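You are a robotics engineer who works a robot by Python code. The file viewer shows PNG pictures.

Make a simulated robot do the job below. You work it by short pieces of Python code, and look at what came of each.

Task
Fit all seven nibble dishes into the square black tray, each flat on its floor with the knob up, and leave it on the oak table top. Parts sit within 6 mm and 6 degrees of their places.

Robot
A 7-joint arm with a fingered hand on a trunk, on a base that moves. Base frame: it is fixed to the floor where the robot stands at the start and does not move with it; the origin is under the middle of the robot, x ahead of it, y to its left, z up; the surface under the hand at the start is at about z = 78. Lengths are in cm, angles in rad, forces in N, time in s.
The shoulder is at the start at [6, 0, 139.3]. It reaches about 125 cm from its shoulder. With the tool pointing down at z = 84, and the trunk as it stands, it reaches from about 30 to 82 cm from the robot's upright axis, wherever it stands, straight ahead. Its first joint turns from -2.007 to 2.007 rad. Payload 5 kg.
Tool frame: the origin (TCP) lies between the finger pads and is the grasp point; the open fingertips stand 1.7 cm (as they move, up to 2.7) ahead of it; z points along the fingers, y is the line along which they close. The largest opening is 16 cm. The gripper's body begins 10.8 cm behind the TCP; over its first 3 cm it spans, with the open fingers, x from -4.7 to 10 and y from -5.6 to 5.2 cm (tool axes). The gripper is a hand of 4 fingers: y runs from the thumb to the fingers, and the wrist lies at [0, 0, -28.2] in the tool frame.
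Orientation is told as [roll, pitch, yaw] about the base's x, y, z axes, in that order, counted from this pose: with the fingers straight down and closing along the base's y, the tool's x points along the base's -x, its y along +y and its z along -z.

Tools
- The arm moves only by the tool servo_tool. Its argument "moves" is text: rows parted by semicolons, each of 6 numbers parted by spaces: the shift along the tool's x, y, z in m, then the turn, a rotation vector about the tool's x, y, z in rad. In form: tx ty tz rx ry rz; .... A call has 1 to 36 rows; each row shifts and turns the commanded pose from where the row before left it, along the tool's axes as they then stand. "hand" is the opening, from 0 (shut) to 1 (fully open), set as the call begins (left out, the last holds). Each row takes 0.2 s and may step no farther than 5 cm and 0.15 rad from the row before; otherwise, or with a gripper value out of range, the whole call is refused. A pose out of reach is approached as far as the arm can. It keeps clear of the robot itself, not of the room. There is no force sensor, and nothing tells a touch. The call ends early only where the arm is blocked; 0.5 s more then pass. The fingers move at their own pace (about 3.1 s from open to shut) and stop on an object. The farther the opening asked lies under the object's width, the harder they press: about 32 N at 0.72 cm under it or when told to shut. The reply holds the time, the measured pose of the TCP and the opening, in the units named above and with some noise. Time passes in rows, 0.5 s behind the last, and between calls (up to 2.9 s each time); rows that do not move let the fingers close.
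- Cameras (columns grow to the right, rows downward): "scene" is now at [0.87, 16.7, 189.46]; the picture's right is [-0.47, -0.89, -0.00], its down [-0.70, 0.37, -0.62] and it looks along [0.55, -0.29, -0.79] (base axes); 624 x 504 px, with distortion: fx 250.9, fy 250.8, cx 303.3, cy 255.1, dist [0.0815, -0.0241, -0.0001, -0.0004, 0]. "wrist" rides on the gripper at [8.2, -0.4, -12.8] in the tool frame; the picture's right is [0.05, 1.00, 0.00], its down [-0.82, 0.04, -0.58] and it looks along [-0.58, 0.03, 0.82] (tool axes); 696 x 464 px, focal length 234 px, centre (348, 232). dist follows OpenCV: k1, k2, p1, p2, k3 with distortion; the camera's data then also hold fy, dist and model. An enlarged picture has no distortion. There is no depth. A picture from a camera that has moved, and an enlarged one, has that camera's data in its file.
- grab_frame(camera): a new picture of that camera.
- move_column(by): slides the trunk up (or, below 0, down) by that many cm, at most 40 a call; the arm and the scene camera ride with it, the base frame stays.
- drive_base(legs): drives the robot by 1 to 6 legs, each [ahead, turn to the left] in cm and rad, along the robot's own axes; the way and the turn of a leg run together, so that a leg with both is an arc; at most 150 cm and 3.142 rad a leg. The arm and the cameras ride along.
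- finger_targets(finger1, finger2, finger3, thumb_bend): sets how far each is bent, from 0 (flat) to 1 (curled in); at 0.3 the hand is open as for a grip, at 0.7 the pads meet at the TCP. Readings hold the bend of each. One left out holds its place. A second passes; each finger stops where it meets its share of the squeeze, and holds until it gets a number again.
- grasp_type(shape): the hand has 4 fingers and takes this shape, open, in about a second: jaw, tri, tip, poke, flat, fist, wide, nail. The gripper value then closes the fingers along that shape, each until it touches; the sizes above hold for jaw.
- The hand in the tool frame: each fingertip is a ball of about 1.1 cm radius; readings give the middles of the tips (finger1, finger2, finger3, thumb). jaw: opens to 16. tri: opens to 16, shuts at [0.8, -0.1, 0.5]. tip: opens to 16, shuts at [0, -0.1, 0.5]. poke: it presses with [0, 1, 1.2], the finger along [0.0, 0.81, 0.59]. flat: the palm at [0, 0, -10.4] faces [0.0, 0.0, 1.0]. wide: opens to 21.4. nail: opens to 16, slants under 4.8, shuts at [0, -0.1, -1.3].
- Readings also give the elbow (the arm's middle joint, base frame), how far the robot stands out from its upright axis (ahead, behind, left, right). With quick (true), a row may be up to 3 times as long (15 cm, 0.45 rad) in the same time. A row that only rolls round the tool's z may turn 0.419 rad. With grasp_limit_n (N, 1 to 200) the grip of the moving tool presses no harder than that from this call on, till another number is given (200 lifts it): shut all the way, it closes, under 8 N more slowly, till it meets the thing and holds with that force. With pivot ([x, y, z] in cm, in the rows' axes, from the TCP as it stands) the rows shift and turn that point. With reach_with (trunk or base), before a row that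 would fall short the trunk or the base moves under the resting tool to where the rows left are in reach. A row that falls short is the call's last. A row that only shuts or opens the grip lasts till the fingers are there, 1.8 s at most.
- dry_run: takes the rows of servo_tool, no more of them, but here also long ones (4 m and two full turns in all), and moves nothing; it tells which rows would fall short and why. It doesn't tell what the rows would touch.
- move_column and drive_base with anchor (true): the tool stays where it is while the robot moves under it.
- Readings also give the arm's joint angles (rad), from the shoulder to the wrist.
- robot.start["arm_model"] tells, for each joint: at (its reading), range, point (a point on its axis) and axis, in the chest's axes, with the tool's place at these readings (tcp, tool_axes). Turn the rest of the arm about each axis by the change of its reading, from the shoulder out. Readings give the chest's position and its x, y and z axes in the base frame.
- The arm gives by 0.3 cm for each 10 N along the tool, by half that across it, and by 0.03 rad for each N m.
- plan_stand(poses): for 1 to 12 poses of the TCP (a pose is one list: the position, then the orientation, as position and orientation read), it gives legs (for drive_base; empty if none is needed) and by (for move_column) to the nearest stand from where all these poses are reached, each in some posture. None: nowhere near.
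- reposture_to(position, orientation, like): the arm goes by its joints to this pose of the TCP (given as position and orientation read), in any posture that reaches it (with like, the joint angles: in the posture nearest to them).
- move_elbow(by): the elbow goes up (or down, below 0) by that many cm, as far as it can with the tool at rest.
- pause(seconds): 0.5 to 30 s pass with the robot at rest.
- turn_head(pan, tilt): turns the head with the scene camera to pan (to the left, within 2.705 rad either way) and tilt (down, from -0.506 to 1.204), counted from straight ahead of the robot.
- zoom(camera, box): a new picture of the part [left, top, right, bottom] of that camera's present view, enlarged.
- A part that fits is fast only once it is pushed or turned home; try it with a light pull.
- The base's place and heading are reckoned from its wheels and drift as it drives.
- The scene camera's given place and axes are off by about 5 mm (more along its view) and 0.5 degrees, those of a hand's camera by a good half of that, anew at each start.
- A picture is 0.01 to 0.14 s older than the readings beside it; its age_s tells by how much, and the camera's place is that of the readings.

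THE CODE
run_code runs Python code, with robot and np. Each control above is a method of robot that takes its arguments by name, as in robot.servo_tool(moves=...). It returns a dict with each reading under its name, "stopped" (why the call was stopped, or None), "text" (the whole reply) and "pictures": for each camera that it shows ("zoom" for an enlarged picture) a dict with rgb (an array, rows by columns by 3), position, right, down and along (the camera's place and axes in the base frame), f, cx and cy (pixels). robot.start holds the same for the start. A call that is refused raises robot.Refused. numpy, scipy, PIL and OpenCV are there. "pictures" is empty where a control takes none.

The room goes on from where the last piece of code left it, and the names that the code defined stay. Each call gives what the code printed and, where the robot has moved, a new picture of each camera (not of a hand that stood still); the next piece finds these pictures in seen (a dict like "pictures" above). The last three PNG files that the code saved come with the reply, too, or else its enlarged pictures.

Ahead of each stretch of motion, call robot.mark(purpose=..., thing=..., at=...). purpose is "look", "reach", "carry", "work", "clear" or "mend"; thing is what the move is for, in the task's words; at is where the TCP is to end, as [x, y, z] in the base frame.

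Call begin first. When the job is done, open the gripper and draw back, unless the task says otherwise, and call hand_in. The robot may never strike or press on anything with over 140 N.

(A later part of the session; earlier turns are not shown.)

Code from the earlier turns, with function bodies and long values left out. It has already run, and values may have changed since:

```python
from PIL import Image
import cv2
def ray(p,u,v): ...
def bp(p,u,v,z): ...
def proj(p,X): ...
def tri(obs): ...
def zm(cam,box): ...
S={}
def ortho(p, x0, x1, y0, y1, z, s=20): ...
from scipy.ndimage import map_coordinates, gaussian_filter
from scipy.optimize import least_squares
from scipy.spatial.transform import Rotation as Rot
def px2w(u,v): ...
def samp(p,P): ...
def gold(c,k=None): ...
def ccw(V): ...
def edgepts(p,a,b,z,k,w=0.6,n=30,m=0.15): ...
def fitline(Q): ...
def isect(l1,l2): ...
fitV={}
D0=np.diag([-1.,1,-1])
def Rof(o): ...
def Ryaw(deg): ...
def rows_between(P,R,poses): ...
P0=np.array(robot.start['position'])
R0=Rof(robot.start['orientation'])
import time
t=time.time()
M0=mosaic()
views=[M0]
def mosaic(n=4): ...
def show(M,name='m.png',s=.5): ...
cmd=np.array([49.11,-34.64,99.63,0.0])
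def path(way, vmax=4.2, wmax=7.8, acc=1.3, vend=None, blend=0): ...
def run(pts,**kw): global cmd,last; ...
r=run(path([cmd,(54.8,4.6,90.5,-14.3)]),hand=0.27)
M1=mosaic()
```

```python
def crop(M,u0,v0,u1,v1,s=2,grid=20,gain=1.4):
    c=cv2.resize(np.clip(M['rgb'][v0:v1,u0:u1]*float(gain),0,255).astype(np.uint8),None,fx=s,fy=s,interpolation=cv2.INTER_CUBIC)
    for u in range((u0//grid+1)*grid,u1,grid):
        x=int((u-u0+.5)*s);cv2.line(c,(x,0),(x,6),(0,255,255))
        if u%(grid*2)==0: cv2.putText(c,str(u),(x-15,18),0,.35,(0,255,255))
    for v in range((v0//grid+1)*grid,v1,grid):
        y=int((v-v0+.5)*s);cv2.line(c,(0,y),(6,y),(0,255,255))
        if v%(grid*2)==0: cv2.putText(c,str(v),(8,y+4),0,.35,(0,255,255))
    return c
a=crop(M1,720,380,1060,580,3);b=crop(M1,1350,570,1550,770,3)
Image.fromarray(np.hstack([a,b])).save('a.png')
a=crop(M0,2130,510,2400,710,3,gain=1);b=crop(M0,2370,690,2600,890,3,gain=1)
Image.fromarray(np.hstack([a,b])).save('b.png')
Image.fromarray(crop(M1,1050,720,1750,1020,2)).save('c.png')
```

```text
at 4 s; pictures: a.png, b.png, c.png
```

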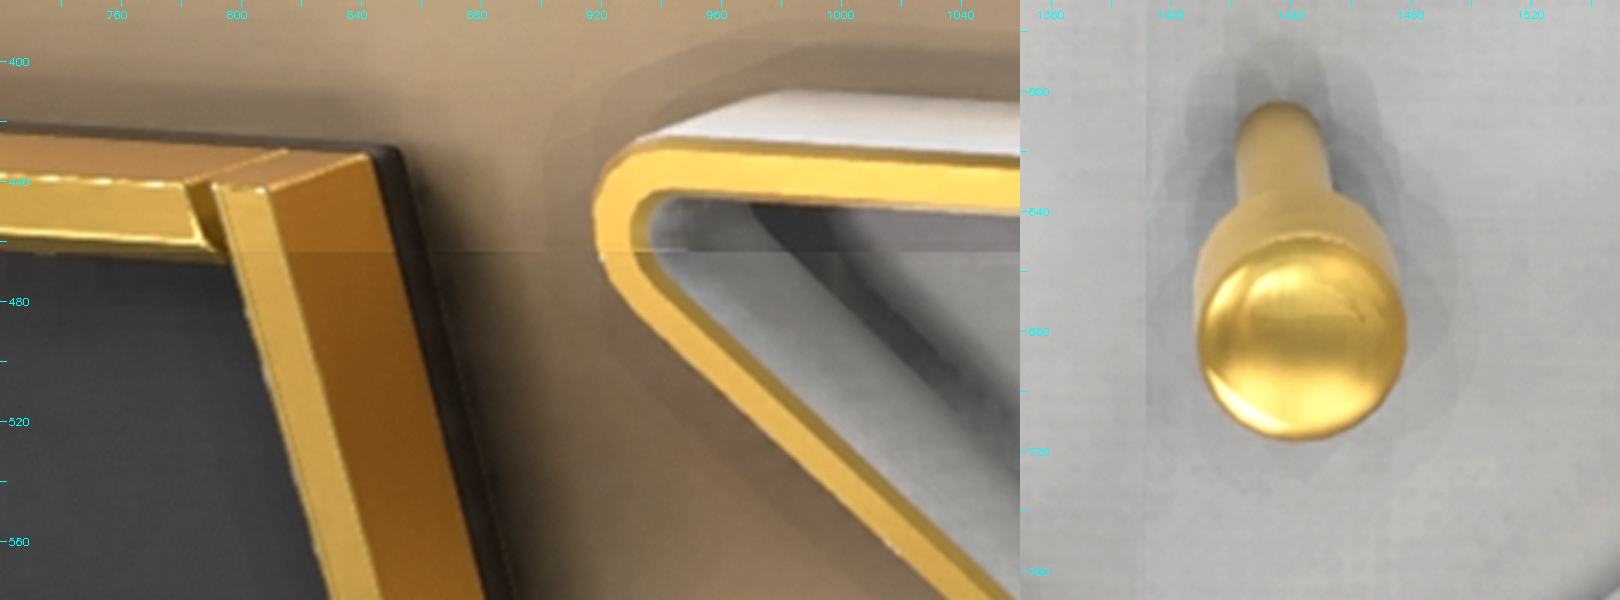

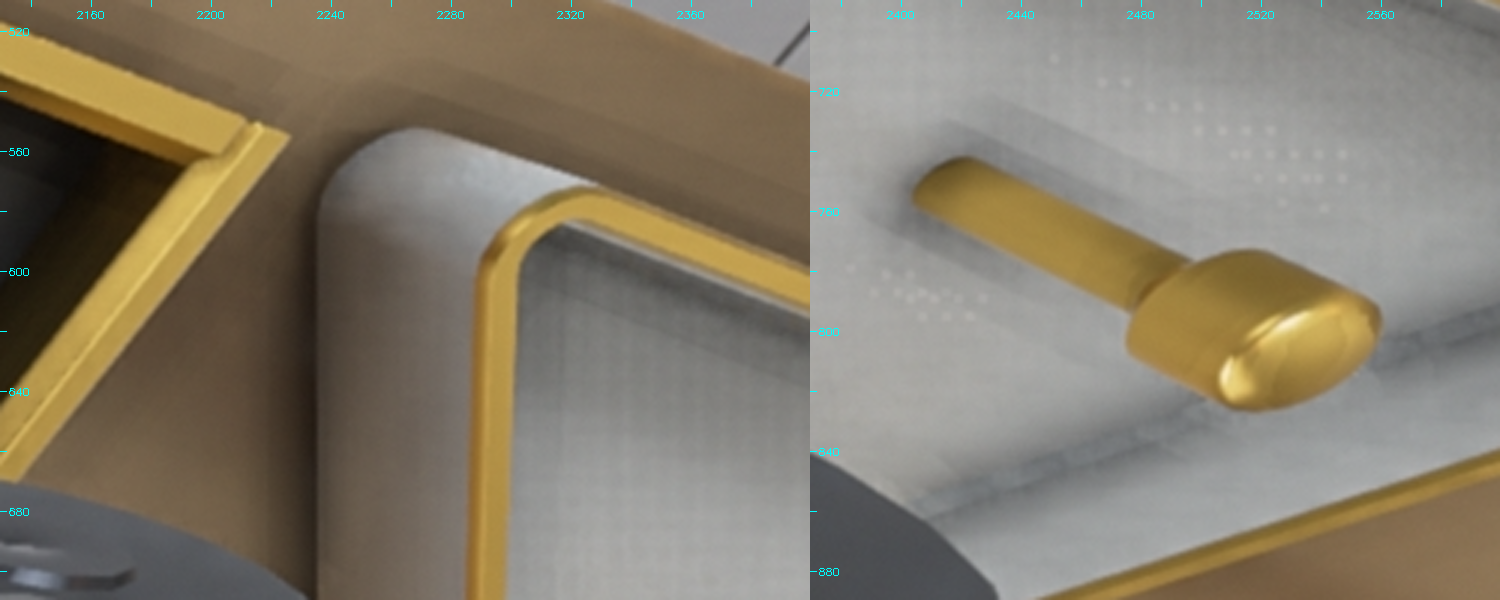

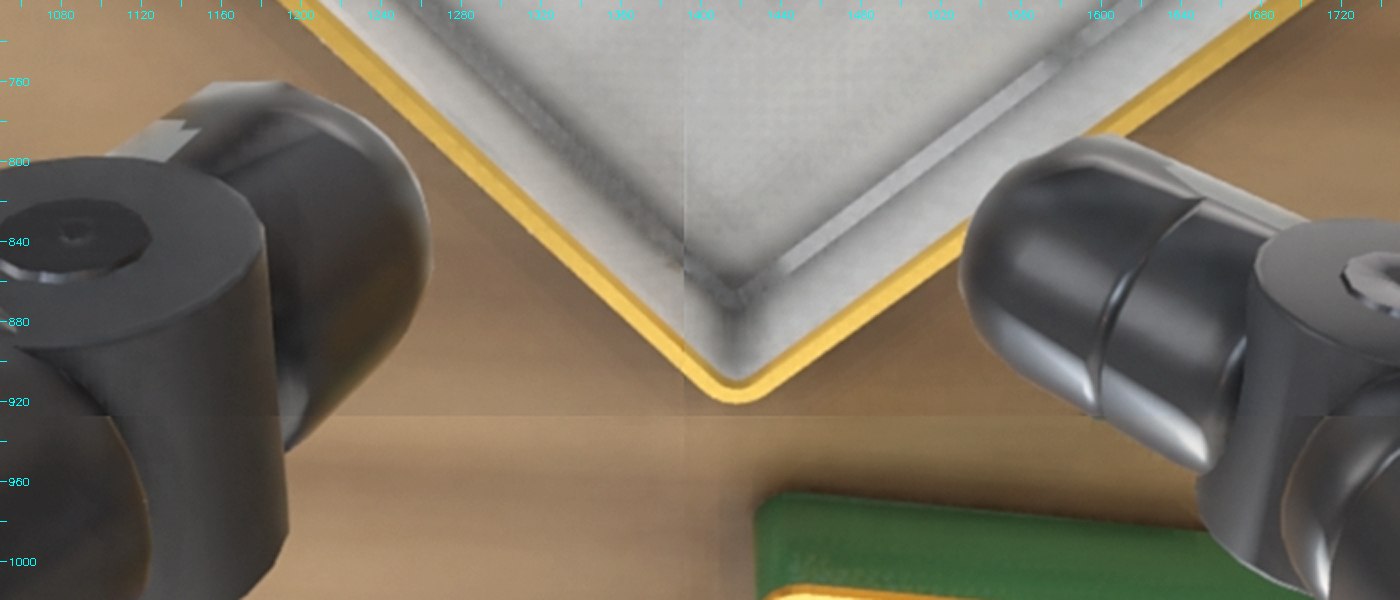

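```python
import copy
def shape(k,S_):
    h=S_/2
    if k in('WA','WB'): V=[(0,h),(0,-h),(h,0)]
    elif k=='R': a=h/2**.5; V=[(0,a),(0,-a),(a,0)]
    elif k in('GA','GB'): a=h/2; V=[(0,a),(0,-a),(a,0)]
    elif k=='Y': a=h/2**.5/2; V=[(-a,-a),(a,-a),(a,a),(-a,a)]
    elif k=='B': V=[(0,h),(-h,h),(-h/2,h/2),(h/2,h/2)]
    elif k=='T': V=[(-h,-h),(h,-h),(h,h),(-h,h)]
    V=ccw(np.array(V,float)); return V-V.mean(0)
def inset(V,d):
    L=[]
    for i in range(len(V)):
        t=V[(i+1)%len(V)]-V[i];t=t/np.linalg.norm(t);L.append((V[i]+d*np.array([-t[1],t[0]]),t))
    return np.array([isect(L[i-1],L[i]) for i in range(len(V))])
def R2(a): a=np.radians(a); return np.array([[np.cos(a),-np.sin(a)],[np.sin(a),np.cos(a)]])
G=dict(S=26.1,e=0.1,rw=0.35,zr=2.8,rh=0.2,z0=78.2,W=26.7,tw=0.5,zt=1.8,zf=0.4)
ang0=dict(WA=-14.2,WB=78.8,R=-13.8,Y=-0.4,GA=-18.3,GB=-18.5,B=72.9,T=-14.4)
# pose: x,y,yaw,dz,tiltx,tilty
pose={}
for k in ang0:
    c=fitV[k].mean(0)-inset(shape(k,26.1),0.27).mean(0)@R2(ang0[k]).T
    pose[k]=np.r_[c,ang0[k],0,0,0]
HE=np.zeros(6); SC=np.zeros(6)
def camof(v,HE,SC,dv=None):
    Rc=np.stack([v['right'],v['down'],v['along']],1); U,_,Vt=np.linalg.svd(Rc); Rc=U@Vt
    d=SC if v.get('scene') else HE
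    o=np.array(v['position'])+Rc@d[:3]; Rc=Rc@Rot.from_rotvec(d[3:]).as_matrix()
    if dv is not None: o=o+dv[:3]; Rc=Rot.from_rotvec(dv[3:]).as_matrix()@Rc
    return dict(position=o,right=Rc[:,0],down=Rc[:,1],along=Rc[:,2],f=v['f'],cx=v['cx'],cy=v['cy'])
def o2w(P,ps,G):
    R=Rot.from_euler('zxy',[ps[2],ps[4],ps[5]],degrees=True).as_matrix()
    return (P-[0,0,G['zr']])@R.T+[ps[0],ps[1],G['z0']+ps[3]+G['zr']]
def bandlines(k,ps,G):
    # returns array [edge, corner(4), end(2), 3]
    if k=='T': V=shape(k,G['W']); d=(-G['tw'],0); z=(G['zf'],G['zt'])
    else: V=shape(k,G['S']); d=(G['e'],G['e']+G['rw']); z=(G['zr']-G['rh'],G['zr'])
    A=V;B=np.roll(V,-1,0);t=(B-A)/np.linalg.norm(B-A,axis=1)[:,None];n=np.c_[-t[:,1],t[:,0]]
    out=np.zeros((len(V),4,2,3));c=0
    for dd in d:
        for zz in z:
            out[:,c,0,:2]=A+dd*n;out[:,c,1,:2]=B+dd*n;out[:,c,:,2]=zz;c+=1
    return o2w(out.reshape(-1,3),ps,G).reshape(out.shape)
def gsc(c):
    return (np.minimum(c[...,0],1.3*c[...,1])-c[...,2])/(c.sum(-1)+60)+0.0004*np.minimum(c[...,0],1.3*c[...,1])
def isamp(v,uv):
    return cv2.remap(v['rgb'],uv[...,0].astype(np.float32),uv[...,1].astype(np.float32),cv2.INTER_LINEAR,borderValue=(0,0,0)).astype(float)
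def detect(v,cam,k,ps,G,rng=0.5,step=0.4,mask=None):
    BL=bandlines(k,ps,G);obs=[]
    H,Wd=v['rgb'].shape[:2]
    for i in range(len(BL)):
        L=np.linalg.norm(BL[i,0,1]-BL[i,0,0]); m=1.0 if k in('T','Y') else 1.9
        for s in np.arange(m,L-m,step)/L:
            P=BL[i,:,0]*(1-s)+BL[i,:,1]*s
            dep=(P[0]-cam['position'])@cam['along']
            if dep<3: continue
            uv=proj(cam,P); c=uv.mean(0)
            if not(15<c[0]<Wd-15 and 15<c[1]<H-15): continue
            if mask is not None and mask[int(c[1]),int(c[0])]: continue
            t=proj(cam,P[:1]+0.01*(BL[i,0,1]-BL[i,0,0]))[0]-uv[0];t/=np.linalg.norm(t);n=np.array([t[1],-t[0]])
            o=(uv-c)@n; ia,ib=np.argmin(o),np.argmax(o); w=o[ib]-o[ia]
            rp=max(2.5,rng*cam['f']/dep)
            oo=np.arange(o[ia]-rp-6,o[ib]+rp+6,0.25)
            U=c+oo[None,:,None]*n+np.arange(-2,3)[:,None,None]*t
            col=isamp(v,U).mean(0)
            if k=='Y':
                gr=np.linalg.norm(gaussian_filter(col,(3,0),order=(1,0)),axis=1)*4/300; ga=gb=gr
            else:
                gr=gaussian_filter(gsc(col),3,order=1)*4; ga,gb=gr,-gr
            ja=np.where(abs(oo-o[ia])<rp)[0];jb=np.where(abs(oo-o[ib])<rp)[0]
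            tol=max(1.5,0.3*w if rng>0.2 else 0.2*w)
            dw=(oo[jb][None]-oo[ja][:,None]-w)
            sc=np.sqrt(np.maximum(ga[ja],0)[:,None]*np.maximum(gb[jb],0)[None])*np.exp(-.5*(dw/tol)**2)
            a,b=np.unravel_index(np.argmax(sc),sc.shape);a,b=ja[a],jb[b]
            if sc.max()<0.014 or b<=a+2: continue
            mid=col[a:b].mean(0)
            if gsc(mid)<0.19: continue
            obs.append((i,ia,*(c+oo[a]*n)));obs.append((i,ib,*(c+oo[b]*n)))
    return np.array(obs).reshape(-1,4)
def lres(cam,k,ps,G,ob):
    BL=bandlines(k,ps,G)[ob[:,0].astype(int),ob[:,1].astype(int)]-cam['position']
    N=np.cross(BL[:,0],BL[:,1]); Rc=np.stack([cam['right'],cam['down'],cam['along']],1); N=N@Rc
    return (N[:,0]*(ob[:,2]-cam['cx'])+N[:,1]*(ob[:,3]-cam['cy'])+N[:,2]*cam['f'])/np.hypot(N[:,0],N[:,1])
def overlay(v,cam,poses,G,obs=None,s=.5):
    im=np.clip(v['rgb']*1.2,0,255).astype(np.uint8)
    for k,ps in poses.items():
        BL=bandlines(k,ps,G)
        for e in BL:
            for c in (1,3):
                P=e[c,0]+np.linspace(0,1,20)[:,None]*(e[c,1]-e[c,0]);P=P[(P-cam['position'])@cam['along']>3]
                if len(P)>1: cv2.polylines(im,[(proj(cam,P)*16).astype(np.int32)],False,(255,0,255),1,cv2.LINE_AA,4)
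    if obs:
        for ob in obs:
            for q in ob: cv2.circle(im,(int(round(q[2])),int(round(q[3]))),2,(0,255,255),-1)
    return im if s==1 else cv2.resize(im,None,fx=s,fy=s,interpolation=cv2.INTER_AREA)
for k in S: S[k]['scene']=True
S['T2']=zm('scene',[273,239,377,323]);S['T2']['scene']=True
Image.fromarray(overlay(M1,camof(M1,HE,SC),pose,G)).save('a.png')
Image.fromarray(overlay(M0,camof(M0,HE,SC),pose,G)).save('b.png')
```

```text
at 4 s; pictures: a.png, b.png
```

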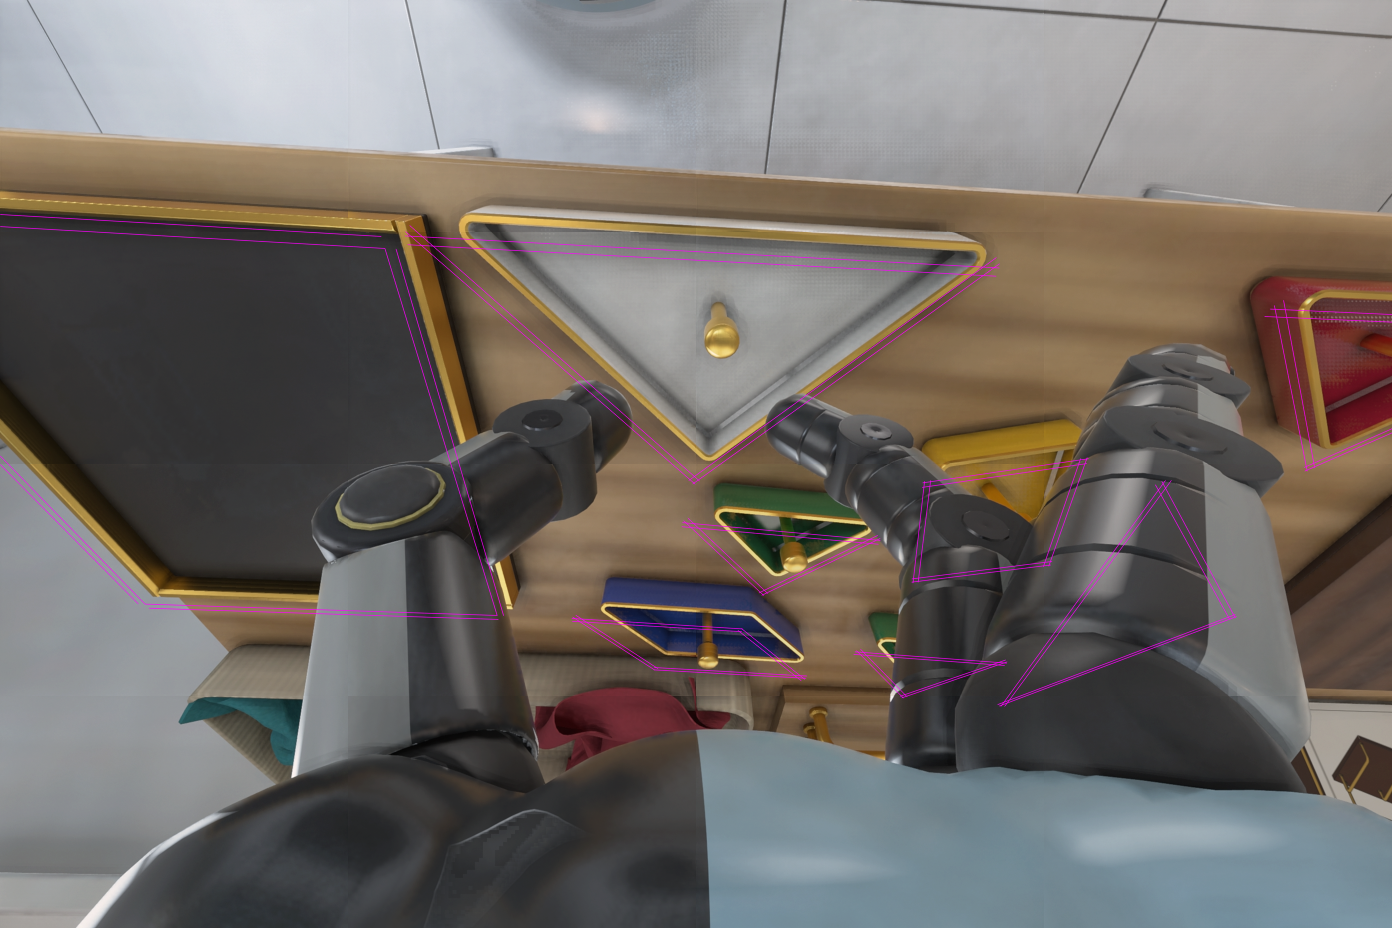

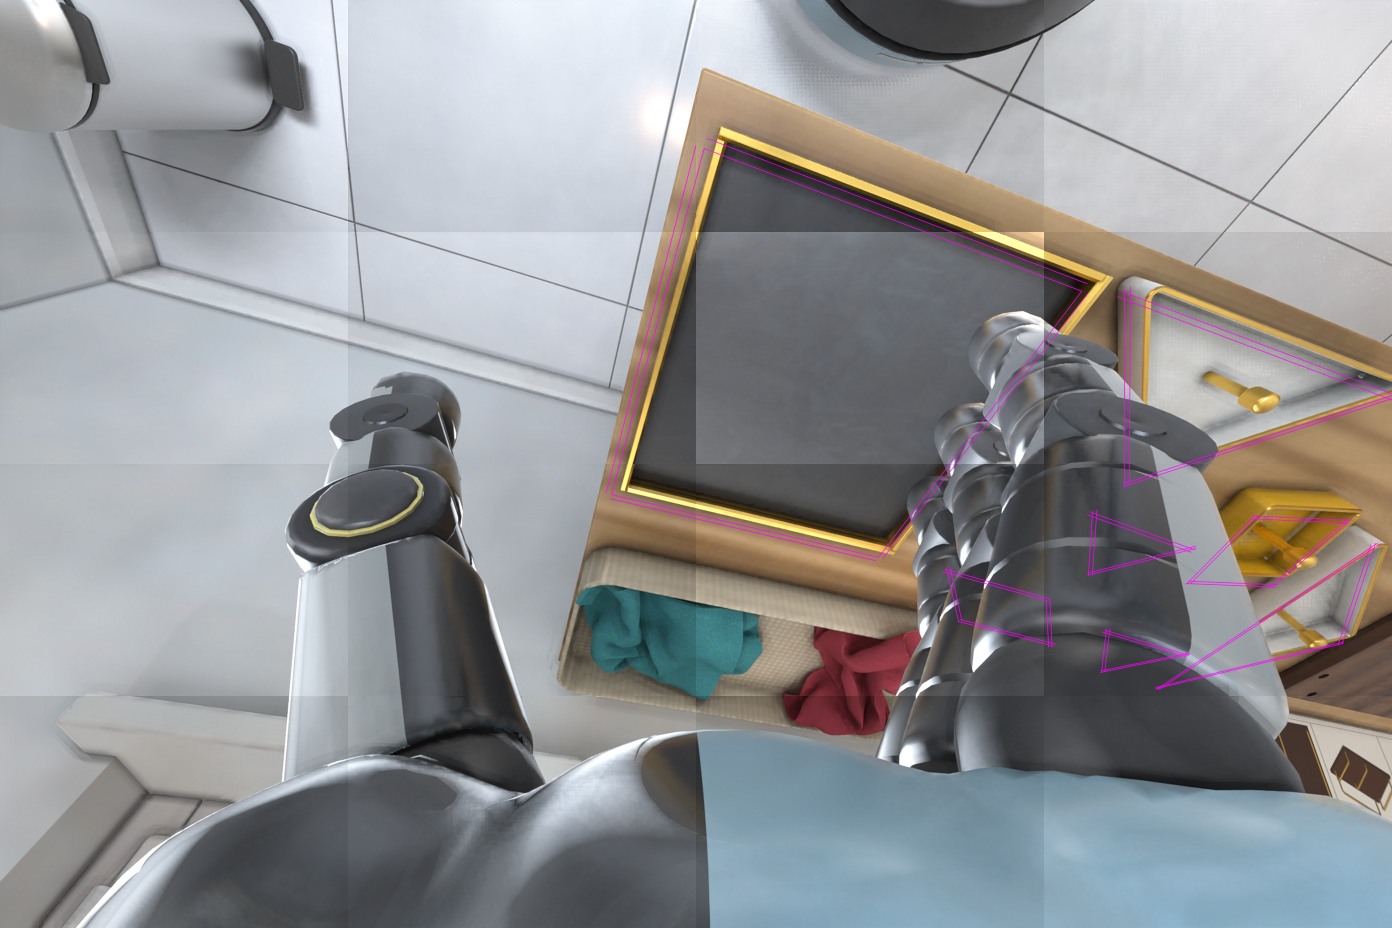

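```python
from scipy.sparse import lil_matrix
def handmask(v):
    im=cv2.GaussianBlur(v['rgb'],(0,0),2).astype(int)
    return None
DV={}   # per view pose noise
OB=[]   # [view, inst, obs]
def kind(inst): return inst.split('@')[0]
FREE=set()  # instances with 6 dof
Gprior=dict(S=(26.1,.5),e=(.1,.2),rw=(.35,.2),zr=(2.8,.0001),rh=(.2,.2),z0=(78.2,2),W=(26.7,1),tw=(.5,.3),zt=(1.8,1),zf=(.4,1))
extra=[]
def BA(OBs=None,fixG=False,fixcal=False,insts=None,verbose=True):
    global G,HE,SC
    OBs=[o for o in (OB if OBs is None else OBs) if len(o[2])]
    insts=sorted({o[1] for o in OBs}) if insts is None else insts
    vs=[];[vs.append(o[0]) for o in OBs if not o[0].get('scene') and not any(o[0] is w for w in vs)]
    gk=[] if fixG else list(G)
    x0=[G[k] for k in gk]+([] if fixcal else list(HE)+list(SC))
    for n in insts: x0+=list(pose[n][:6 if n in FREE else 3])
    for v in vs: x0+=list(DV.get(id(v),np.zeros(6)))
    def unpack(x):
        g=dict(G);i=0
        for k in gk: g[k]=x[i];i+=1
        he,sc=HE,SC
        if not fixcal: he,sc=x[i:i+6],x[i+6:i+12];i+=12
        ps=dict(pose)
        for n in insts:
            m=6 if n in FREE else 3; q=pose[n].copy();q[:m]=x[i:i+m];i+=m;ps[n]=q
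        dv={}
        for v in vs: dv[id(v)]=x[i:i+6];i+=6
        return g,he,sc,ps,dv
    def parts(x):
        g,he,sc,ps,dv=unpack(x);cams={};out=[]
        for v,n,ob in OBs:
            if id(v) not in cams: cams[id(v)]=camof(v,he,sc,dv.get(id(v)))
            q=ps[n]
            if n.endswith('@in'): q=q.copy();q[3]=g['zf']
            out.append(lres(cams[id(v)],kind(n),q,g,ob))
        return out,g,he,sc,ps,dv
    def f(x):
        out,g,he,sc,ps,dv=parts(x)
        r=np.concatenate(out)/0.7
        r=np.sign(r)*np.sqrt(np.log1p(r*r))*0.5
        pr=[[(g[k]-Gprior[k][0])/Gprior[k][1] for k in gk],he/np.r_[[.2]*3,[.004]*3],sc/np.r_[.5,.5,1,[.009]*3]]
        pr+=[d/np.r_[[.04]*3,[.0012]*3] for d in dv.values()]
        pr+=[ps[n][4:]/3 for n in insts if n in FREE]
        if not fixcal: pr+=[e(g,he,sc,ps,dv) for e in extra]
        return np.concatenate([r]+[np.ravel(p) for p in pr])
    s=least_squares(f,np.array(x0,float),x_scale='jac',max_nfev=40)
    out,G,HE,SC,ps,dv=parts(s.x); pose.update(ps); DV.update(dv)
    if verbose:
        if not fixG: print({k:round(float(v),3) for k,v in G.items()})
        if not fixcal: print('HE',HE[:3],np.degrees(HE[3:]),'SC',SC[:3],np.degrees(SC[3:]))
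        print(' '.join('%s:%s n%d %.2f|'%(o[0].get('name','s'),o[1],len(r),np.median(abs(r))) for o,r in zip(OBs,out)))
        for n in insts: print(n,pose[n])
        for v in vs: print(v.get('name'),DV[id(v)][:3],np.degrees(DV[id(v)][3:]))
    return s
def cam(v): return camof(v,HE,SC,DV.get(id(v)))
def psof(n):
    q=pose[n].copy()
    if n.endswith('@in'): q[3]=G['zf']
    return q
def redetect(rng,OBs=None):
    for o in (OB if OBs is None else OBs): o[2]=detect(o[0],cam(o[0]),kind(o[1]),psof(o[1]),G,rng)
M0['name']='M0';M1['name']='M1'
OB=[]
for k in ang0:
    v=S['T2'] if k=='T' else S[k]
    OB.append([v,k,detect(v,cam(v),k,pose[k],G,0.4)])
sh=np.r_[-1.0,1.0,0,0,0,0]
for v,ks in [(M0,['T','WA','WB']),(M1,['T','WA','GA','B','R'])]:
    for k in ks: OB.append([v,k,detect(v,cam(v),k,pose[k]+sh,G,0.8)])
for k in pose: pose[k]=pose[k]+sh
Rc=np.stack([S['T']['right'],S['T']['down'],S['T']['along']],1); SC[:3]=Rc.T@[-1,1,0]
t=time.time();BA(verbose=False);redetect(0.3);BA(verbose=False);redetect(0.15);BA();print(time.time()-t)
Image.fromarray(overlay(M1,cam(M1),pose,G,[o[2] for o in OB if o[0] is M1])).save('a.png')
Image.fromarray(overlay(M0,cam(M0),pose,G,[o[2] for o in OB if o[0] is M0])).save('b.png')
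```

```text
{'S': 25.94, 'e': 0.104, 'rw': 0.335, 'zr': 2.8, 'rh': 0.18, 'z0': 77.859, 'W': 26.207, 'tw': 0.59, 'zt': 2.14, 'zf': 0.609}
HE [-0.1  -0.04 -0.09] [-0.2  -0.19 -0.12] SC [-0.48  0.23  0.63] [-0.52 -0.    0.04]
s:WA n258 0.16| s:WB n260 0.07| s:R n166 0.19| s:Y n144 0.16| s:GA n102 0.27| s:GB n102 0.27| s:B n148 0.28| s:T n106 0.21| M0:T n390 0.46| M0:WA n200 0.33| M0:WB n152 0.26| M1:T n272 0.31| M1:WA n248 0.17| M1:GA n94 0.33| M1:B n140 0.25| M1:R n66 0.19|
B [79.33  0.37 72.76  0.    0.    0.  ]
GA [ 69.71   7.71 -18.56   0.     0.     0.  ]
GB [ 86.07  18.32 -19.02   0.     0.     0.  ]
R [ 63.18  40.16 -13.84   0.     0.     0.  ]
T [ 57.36 -23.99 -14.32   0.     0.     0.  ]
WA [ 54.58   5.6  -14.32   0.     0.     0.  ]
WB [81.62 32.52 78.57  0.    0.    0.  ]
Y [69.89 21.4  -0.59  0.    0.    0.  ]
M0 [ 0.   -0.01 -0.03] [-0.03 -0.03 -0.01]
M1 [-0.    0.01  0.04] [0.01 0.01 0.01]
10.867913007736206
at 4 s; pictures: a.png, b.png
```

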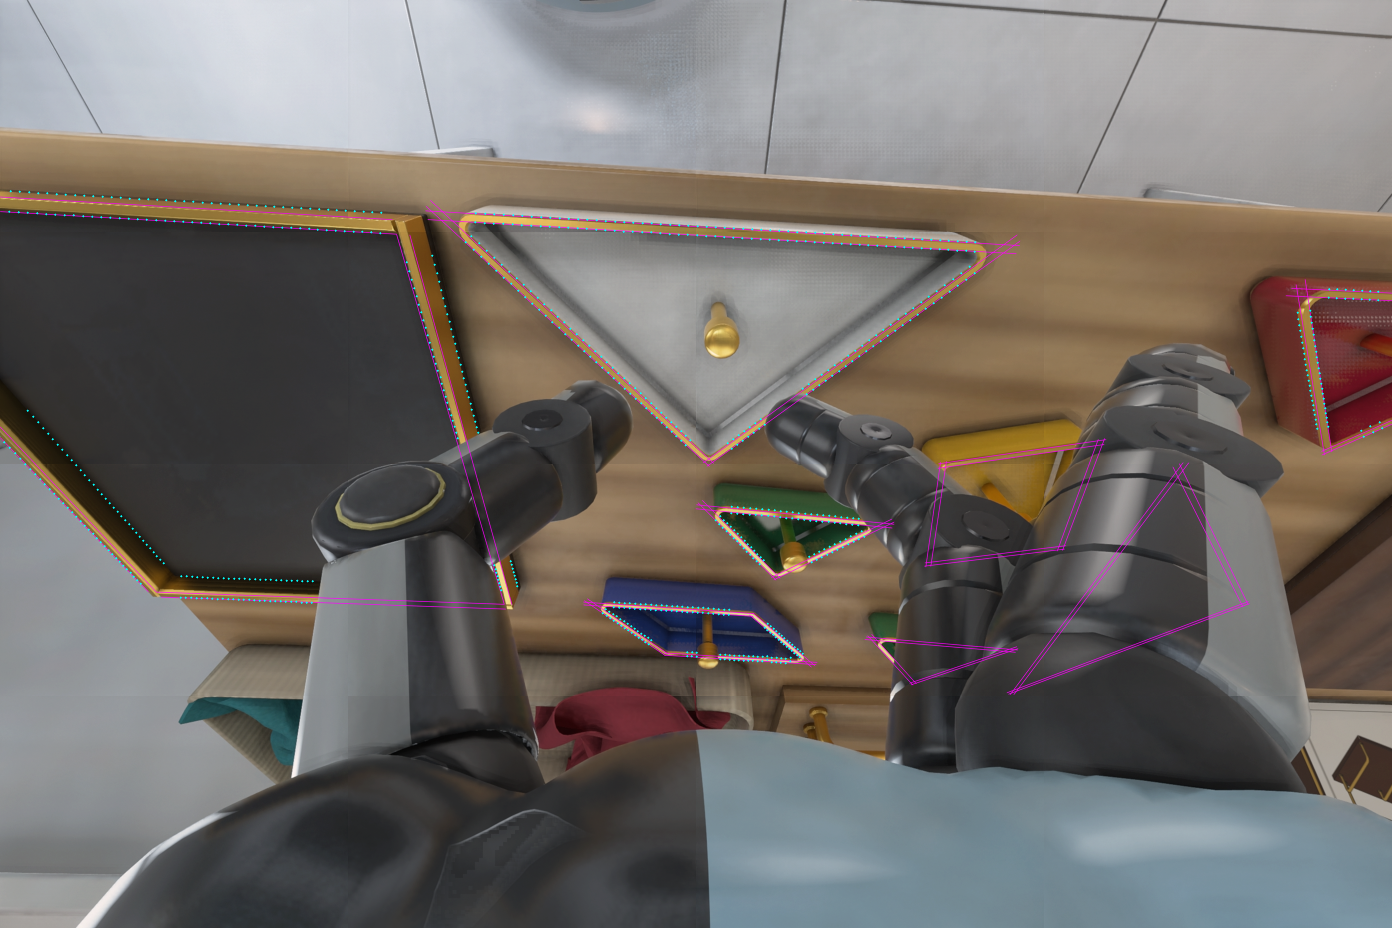

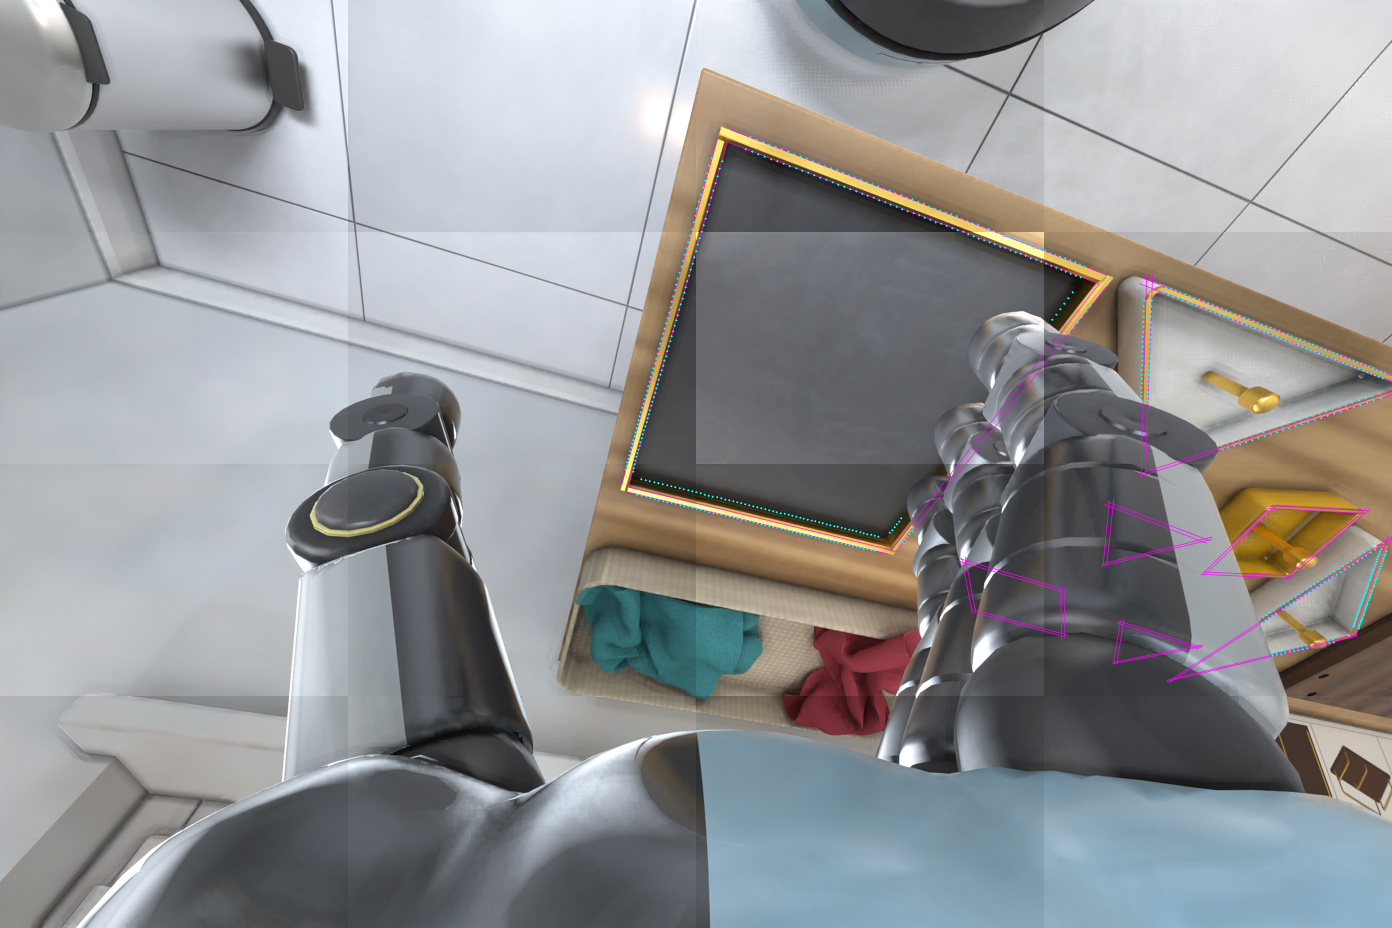

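```python
c0,c1=cam(M0),cam(M1)
def wallz(c,k,i,u,v):
    BL=bandlines(k,pose[k],G)[i,1]; t=BL[1]-BL[0]; n=np.array([t[1],-t[0],0]); d=ray(c,u,v)
    return c['position']+d*((BL[0]-c['position'])@n)/(d@n)
print(wallz(c0,'WA',1,2235,640),wallz(c1,'GA',0,1500,971.5),wallz(c1,'WA',0,1020,411.5))
print('knob dome base centre',tri([(c0,2533,807),(c1,1444,681)]))
print('stem foot',tri([(c0,2419,753),(c1,1437,617)]))
def knob_overlay(v,c,ps,prof,box,s=3):
    im=crop(v,*box,s,gain=1.1)
    a=np.linspace(0,2*np.pi,60)
    for r_,z_ in prof:
        P=o2w(np.c_[r_*np.cos(a),r_*np.sin(a),np.full(60,z_)],ps,G)
        uv=(proj(c,P)-box[:2]+.5)*s-.5
        cv2.polylines(im,[(uv*16).astype(np.int32)],True,(255,0,255),1,cv2.LINE_AA,4)
    return im
prof=[(.4,.4),(.75,4.1),(.75,5.3)]
a=knob_overlay(M1,c1,pose['WA'],prof,(1350,570,1550,770));b=knob_overlay(M0,c0,pose['WA'],prof,(2370,690,2600,890))
Image.fromarray(np.hstack([a,b])).save('a.png')
def tips_overlay(v,box,s=2):
    im=crop(v,*box,s);c=camof(v,HE,SC); rd=v['rd'];R=Rof(rd['orientation'])
    for tp,rr in((rd['fingertips'][1],1.1),(rd['fingertips'][3],1.25)):
        X=np.array(rd['position'])+R@np.array(tp); d=X-c['position'];L=np.linalg.norm(d);d/=L
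        e1=np.cross(d,[0,0,1]);e1/=np.linalg.norm(e1);e2=np.cross(d,e1);a=np.linspace(0,2*np.pi,60)
        P=X+rr*(np.cos(a)[:,None]*e1+np.sin(a)[:,None]*e2)
        uv=(proj(c,P)-box[:2]+.5)*s-.5
        cv2.polylines(im,[(uv*16).astype(np.int32)],True,(255,0,255),1,cv2.LINE_AA,4)
    return im
Image.fromarray(tips_overlay(M1,(1050,720,1750,1020))).save('b.png')
```

```text
[50.76 -3.66 78.07] [66.87  5.7  78.15] [47.95 -3.31 77.91]
knob dome base centre (array([54.54,  5.62, 83.01]), [np.float64(0.012910190849390208), np.float64(0.012910190849363576)])
stem foot (array([54.55,  5.63, 78.52]), [np.float64(0.0341436152680841), np.float64(0.0341436152680548)])
at 4 s; pictures: a.png, b.png
```

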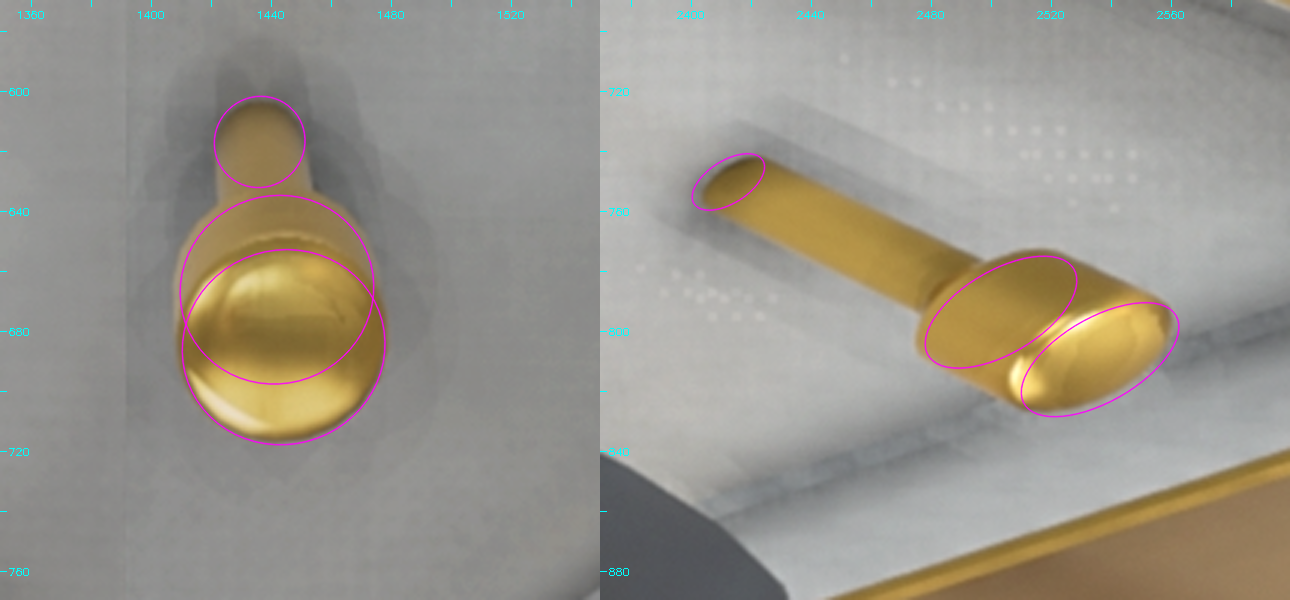

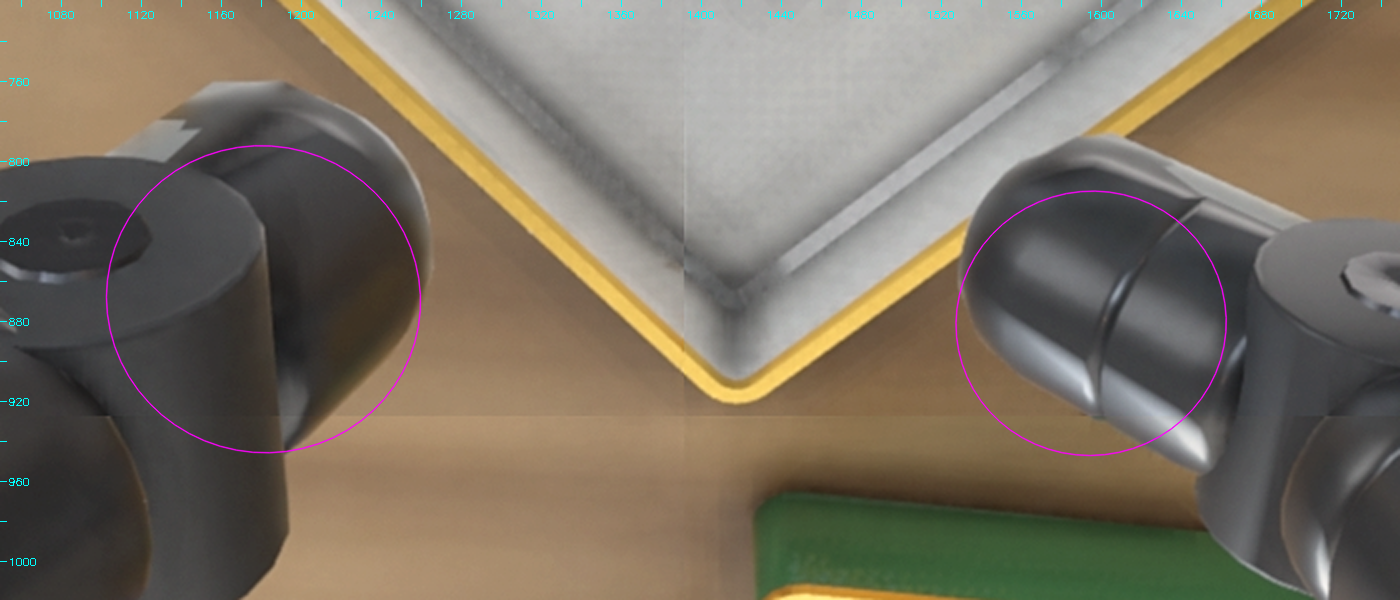

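```python
def tips_overlay2(v,rd,box,s=3,idx=(0,1,2,3),c=None):
    im=crop(v,*box,s,gain=1.2);c=camof(v,HE,SC) if c is None else c;R=Rof(rd['orientation'])
    for j in idx:
        tp=rd['fingertips'][j];rr=1.25 if j==3 else 1.1
        X=np.array(rd['position'])+R@np.array(tp); d=X-c['position'];L=np.linalg.norm(d);d/=L
        e1=np.cross(d,[0,0,1]);e1/=np.linalg.norm(e1);e2=np.cross(d,e1);a=np.linspace(0,2*np.pi,60)
        P=X+rr*(np.cos(a)[:,None]*e1+np.sin(a)[:,None]*e2)
        uv=(proj(c,P)-box[:2]+.5)*s-.5
        cv2.polylines(im,[(uv*16).astype(np.int32)],True,(255,0,255),1,cv2.LINE_AA,4)
    return im
Z=zm('scene',[216,250,320,334]);Z['scene']=True
Image.fromarray(tips_overlay2(S['T'],M0['rd'],(330,20,560,260),4)).save('a.png')
Image.fromarray(tips_overlay2(Z,M1['rd'],(160,120,460,400),3)).save('b.png')
a=tips_overlay2(M0,M0['rd'],(1760,560,2260,1100),1.5);b=tips_overlay2(M0,M0['rd'],(600,560,1000,1100),1.5)
Image.fromarray(np.hstack([b,a])).save('c.png')
```

```text
at 4 s; pictures: a.png, b.png, c.png
```

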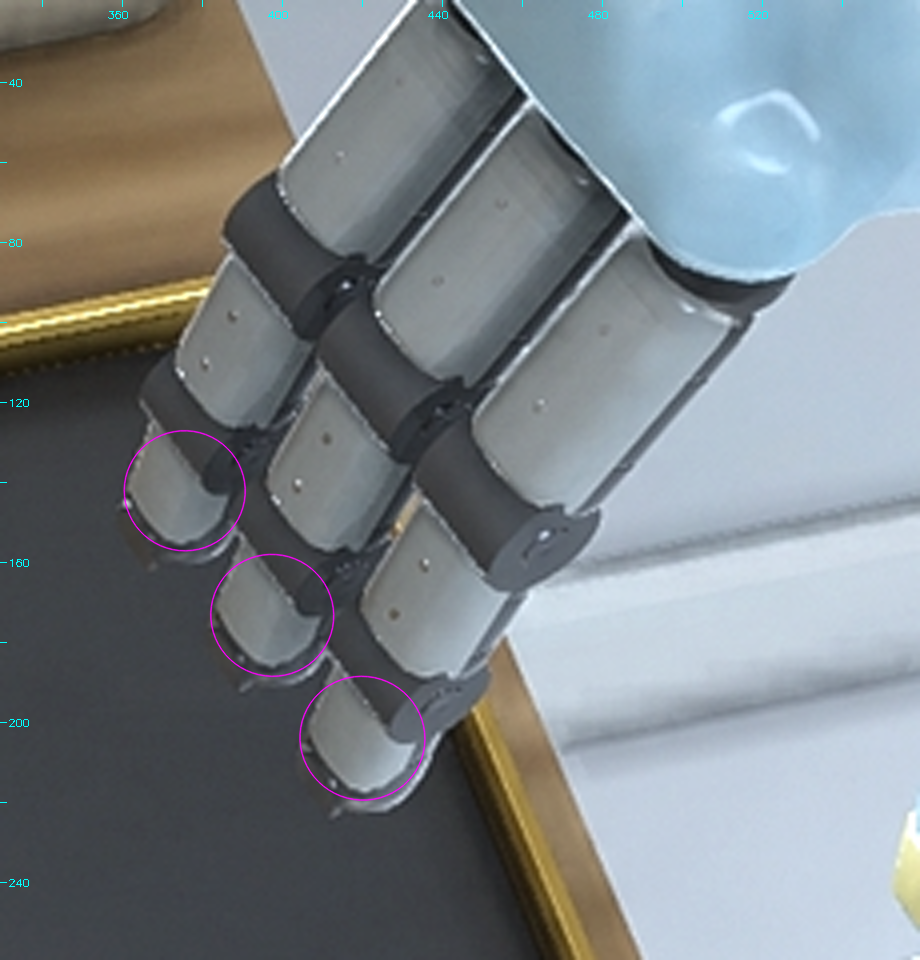

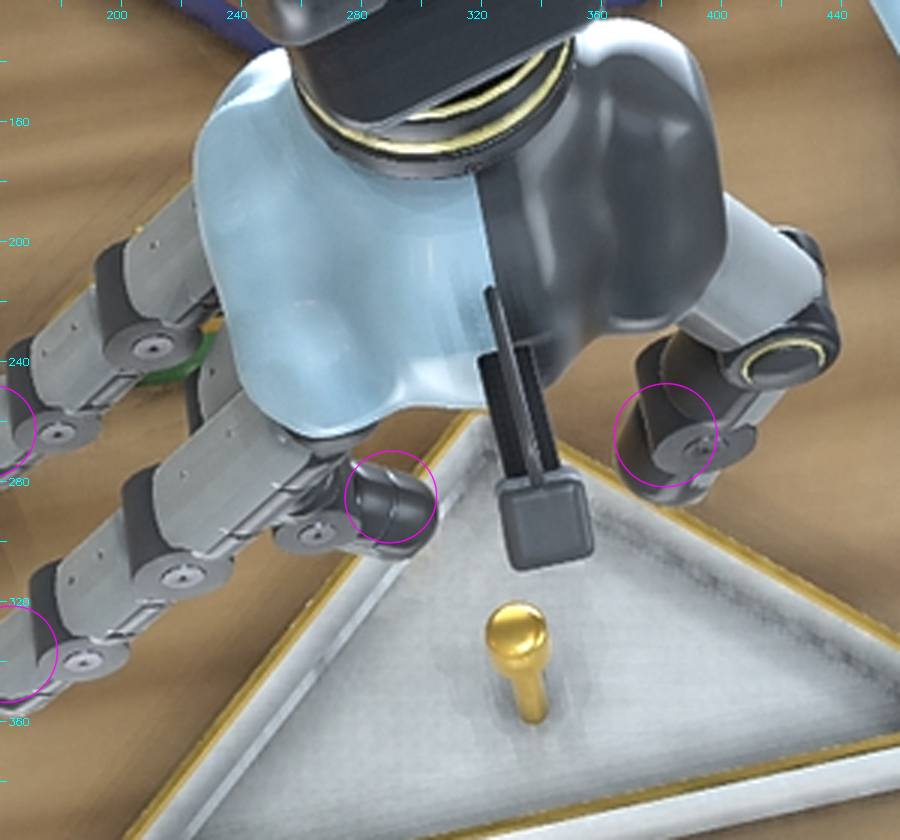

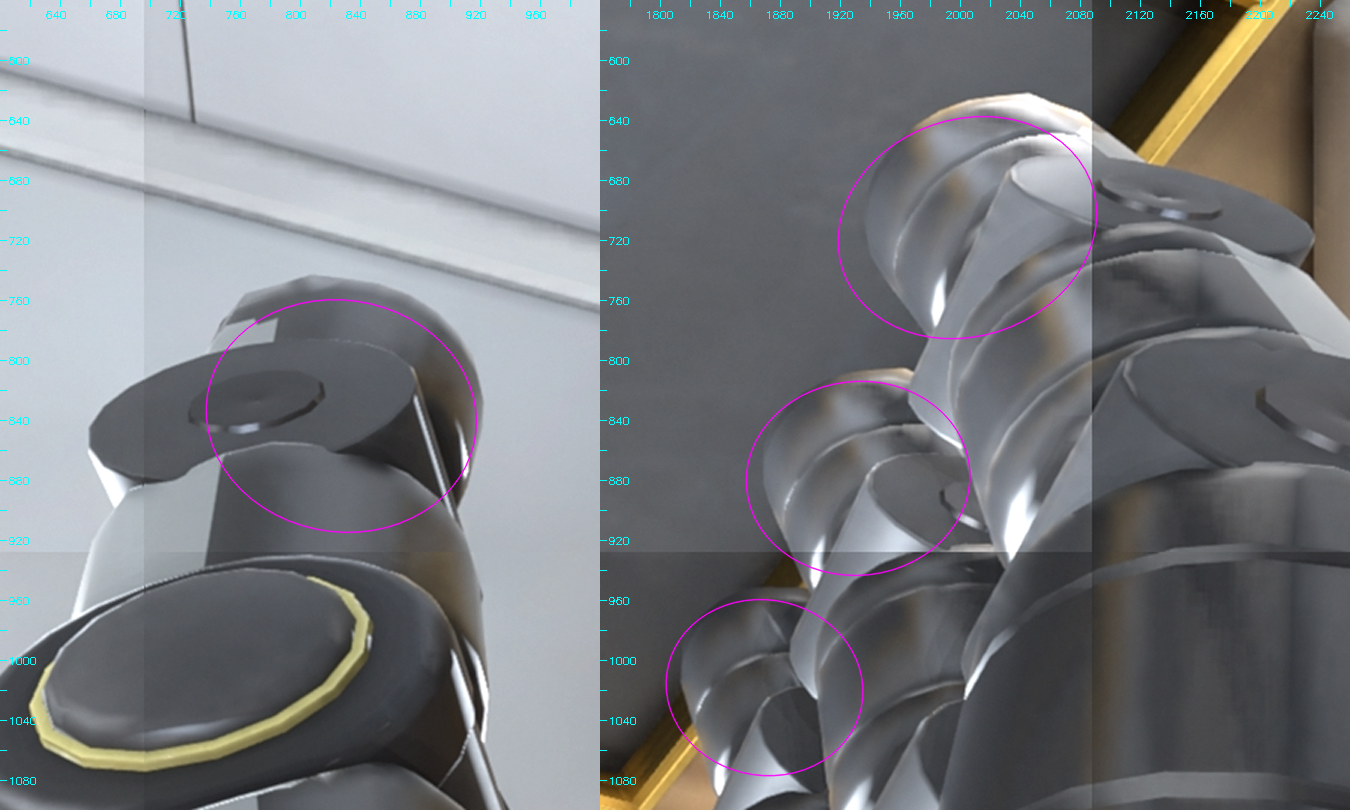

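```python
Image.fromarray(np.hstack([crop(M0,1900,640,2100,900,4,gain=1.1),crop(M0,1820,840,2020,1100,4,gain=1.6)])).save('a.png')
```

```text
at 4 s; pictures: a.png
```

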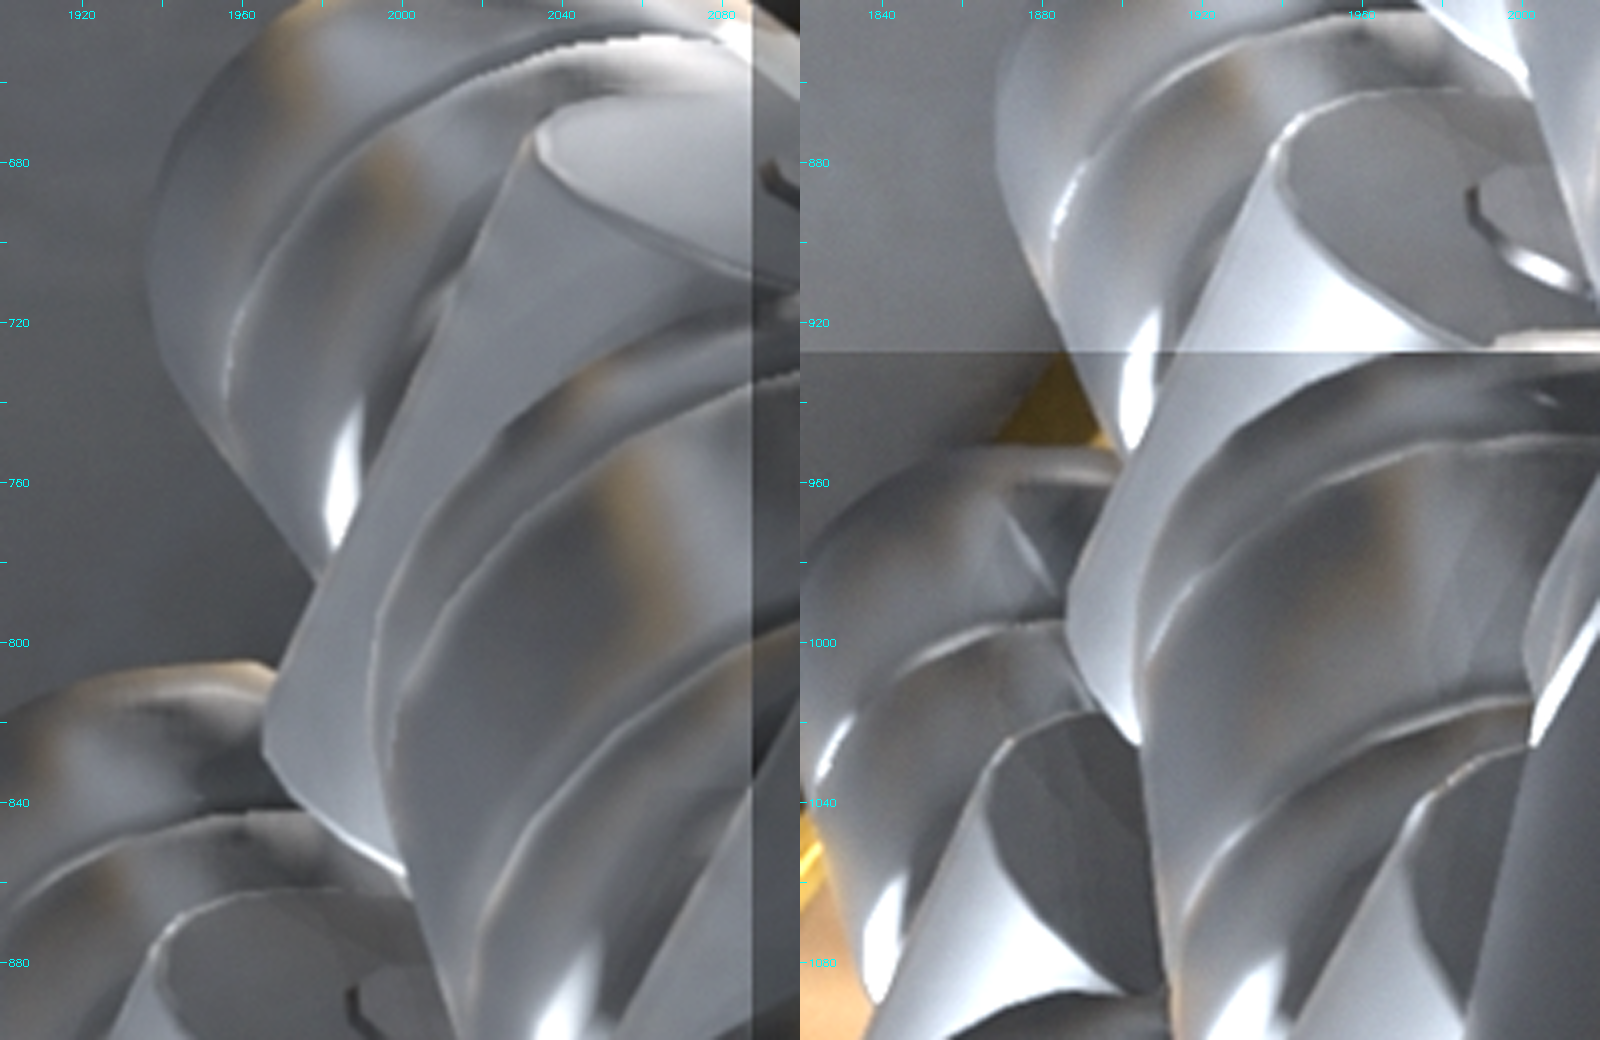

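```python
c=camof(M0,HE,SC);R=Rof(M0['rd']['orientation']);print('cam in tool',R.T@(c['position']-np.array(M0['rd']['position'])))
pts=[(2032.5,674,3,1),(1966.5,817,3,-1),(1937.5,877,0,1),(1887.5,987,0,-1),(1866.5,1033,-3,1)]
A=[];b=[]
for u,v,x,sg in pts:
    d=R.T@ray(c,u,v);t=d[0]/d[2];print(t,d[1]/d[2]);A.append([t,1,-sg]);b.append(x)
s=np.linalg.lstsq(np.array(A),np.array(b,float),rcond=None);print('zc,cx,w',s[0],np.array(A)@s[0]-b)
```

```text
cam in tool [  8.1   -0.5  -12.85]
-0.33027111004029996 0.7162708151817953
-0.5076519814857271 0.7159670048169041
-0.5931762982743458 0.7141831569826157
-0.7708596403153193 0.7147832262097096
-0.8547016928506063 0.7149379119317022
zc,cx,w [11.43  7.79  1.02] [ 0.    0.   -0.01 -0.    0.  ]
at 4 s; pictures: none, as the robot has not moved
```

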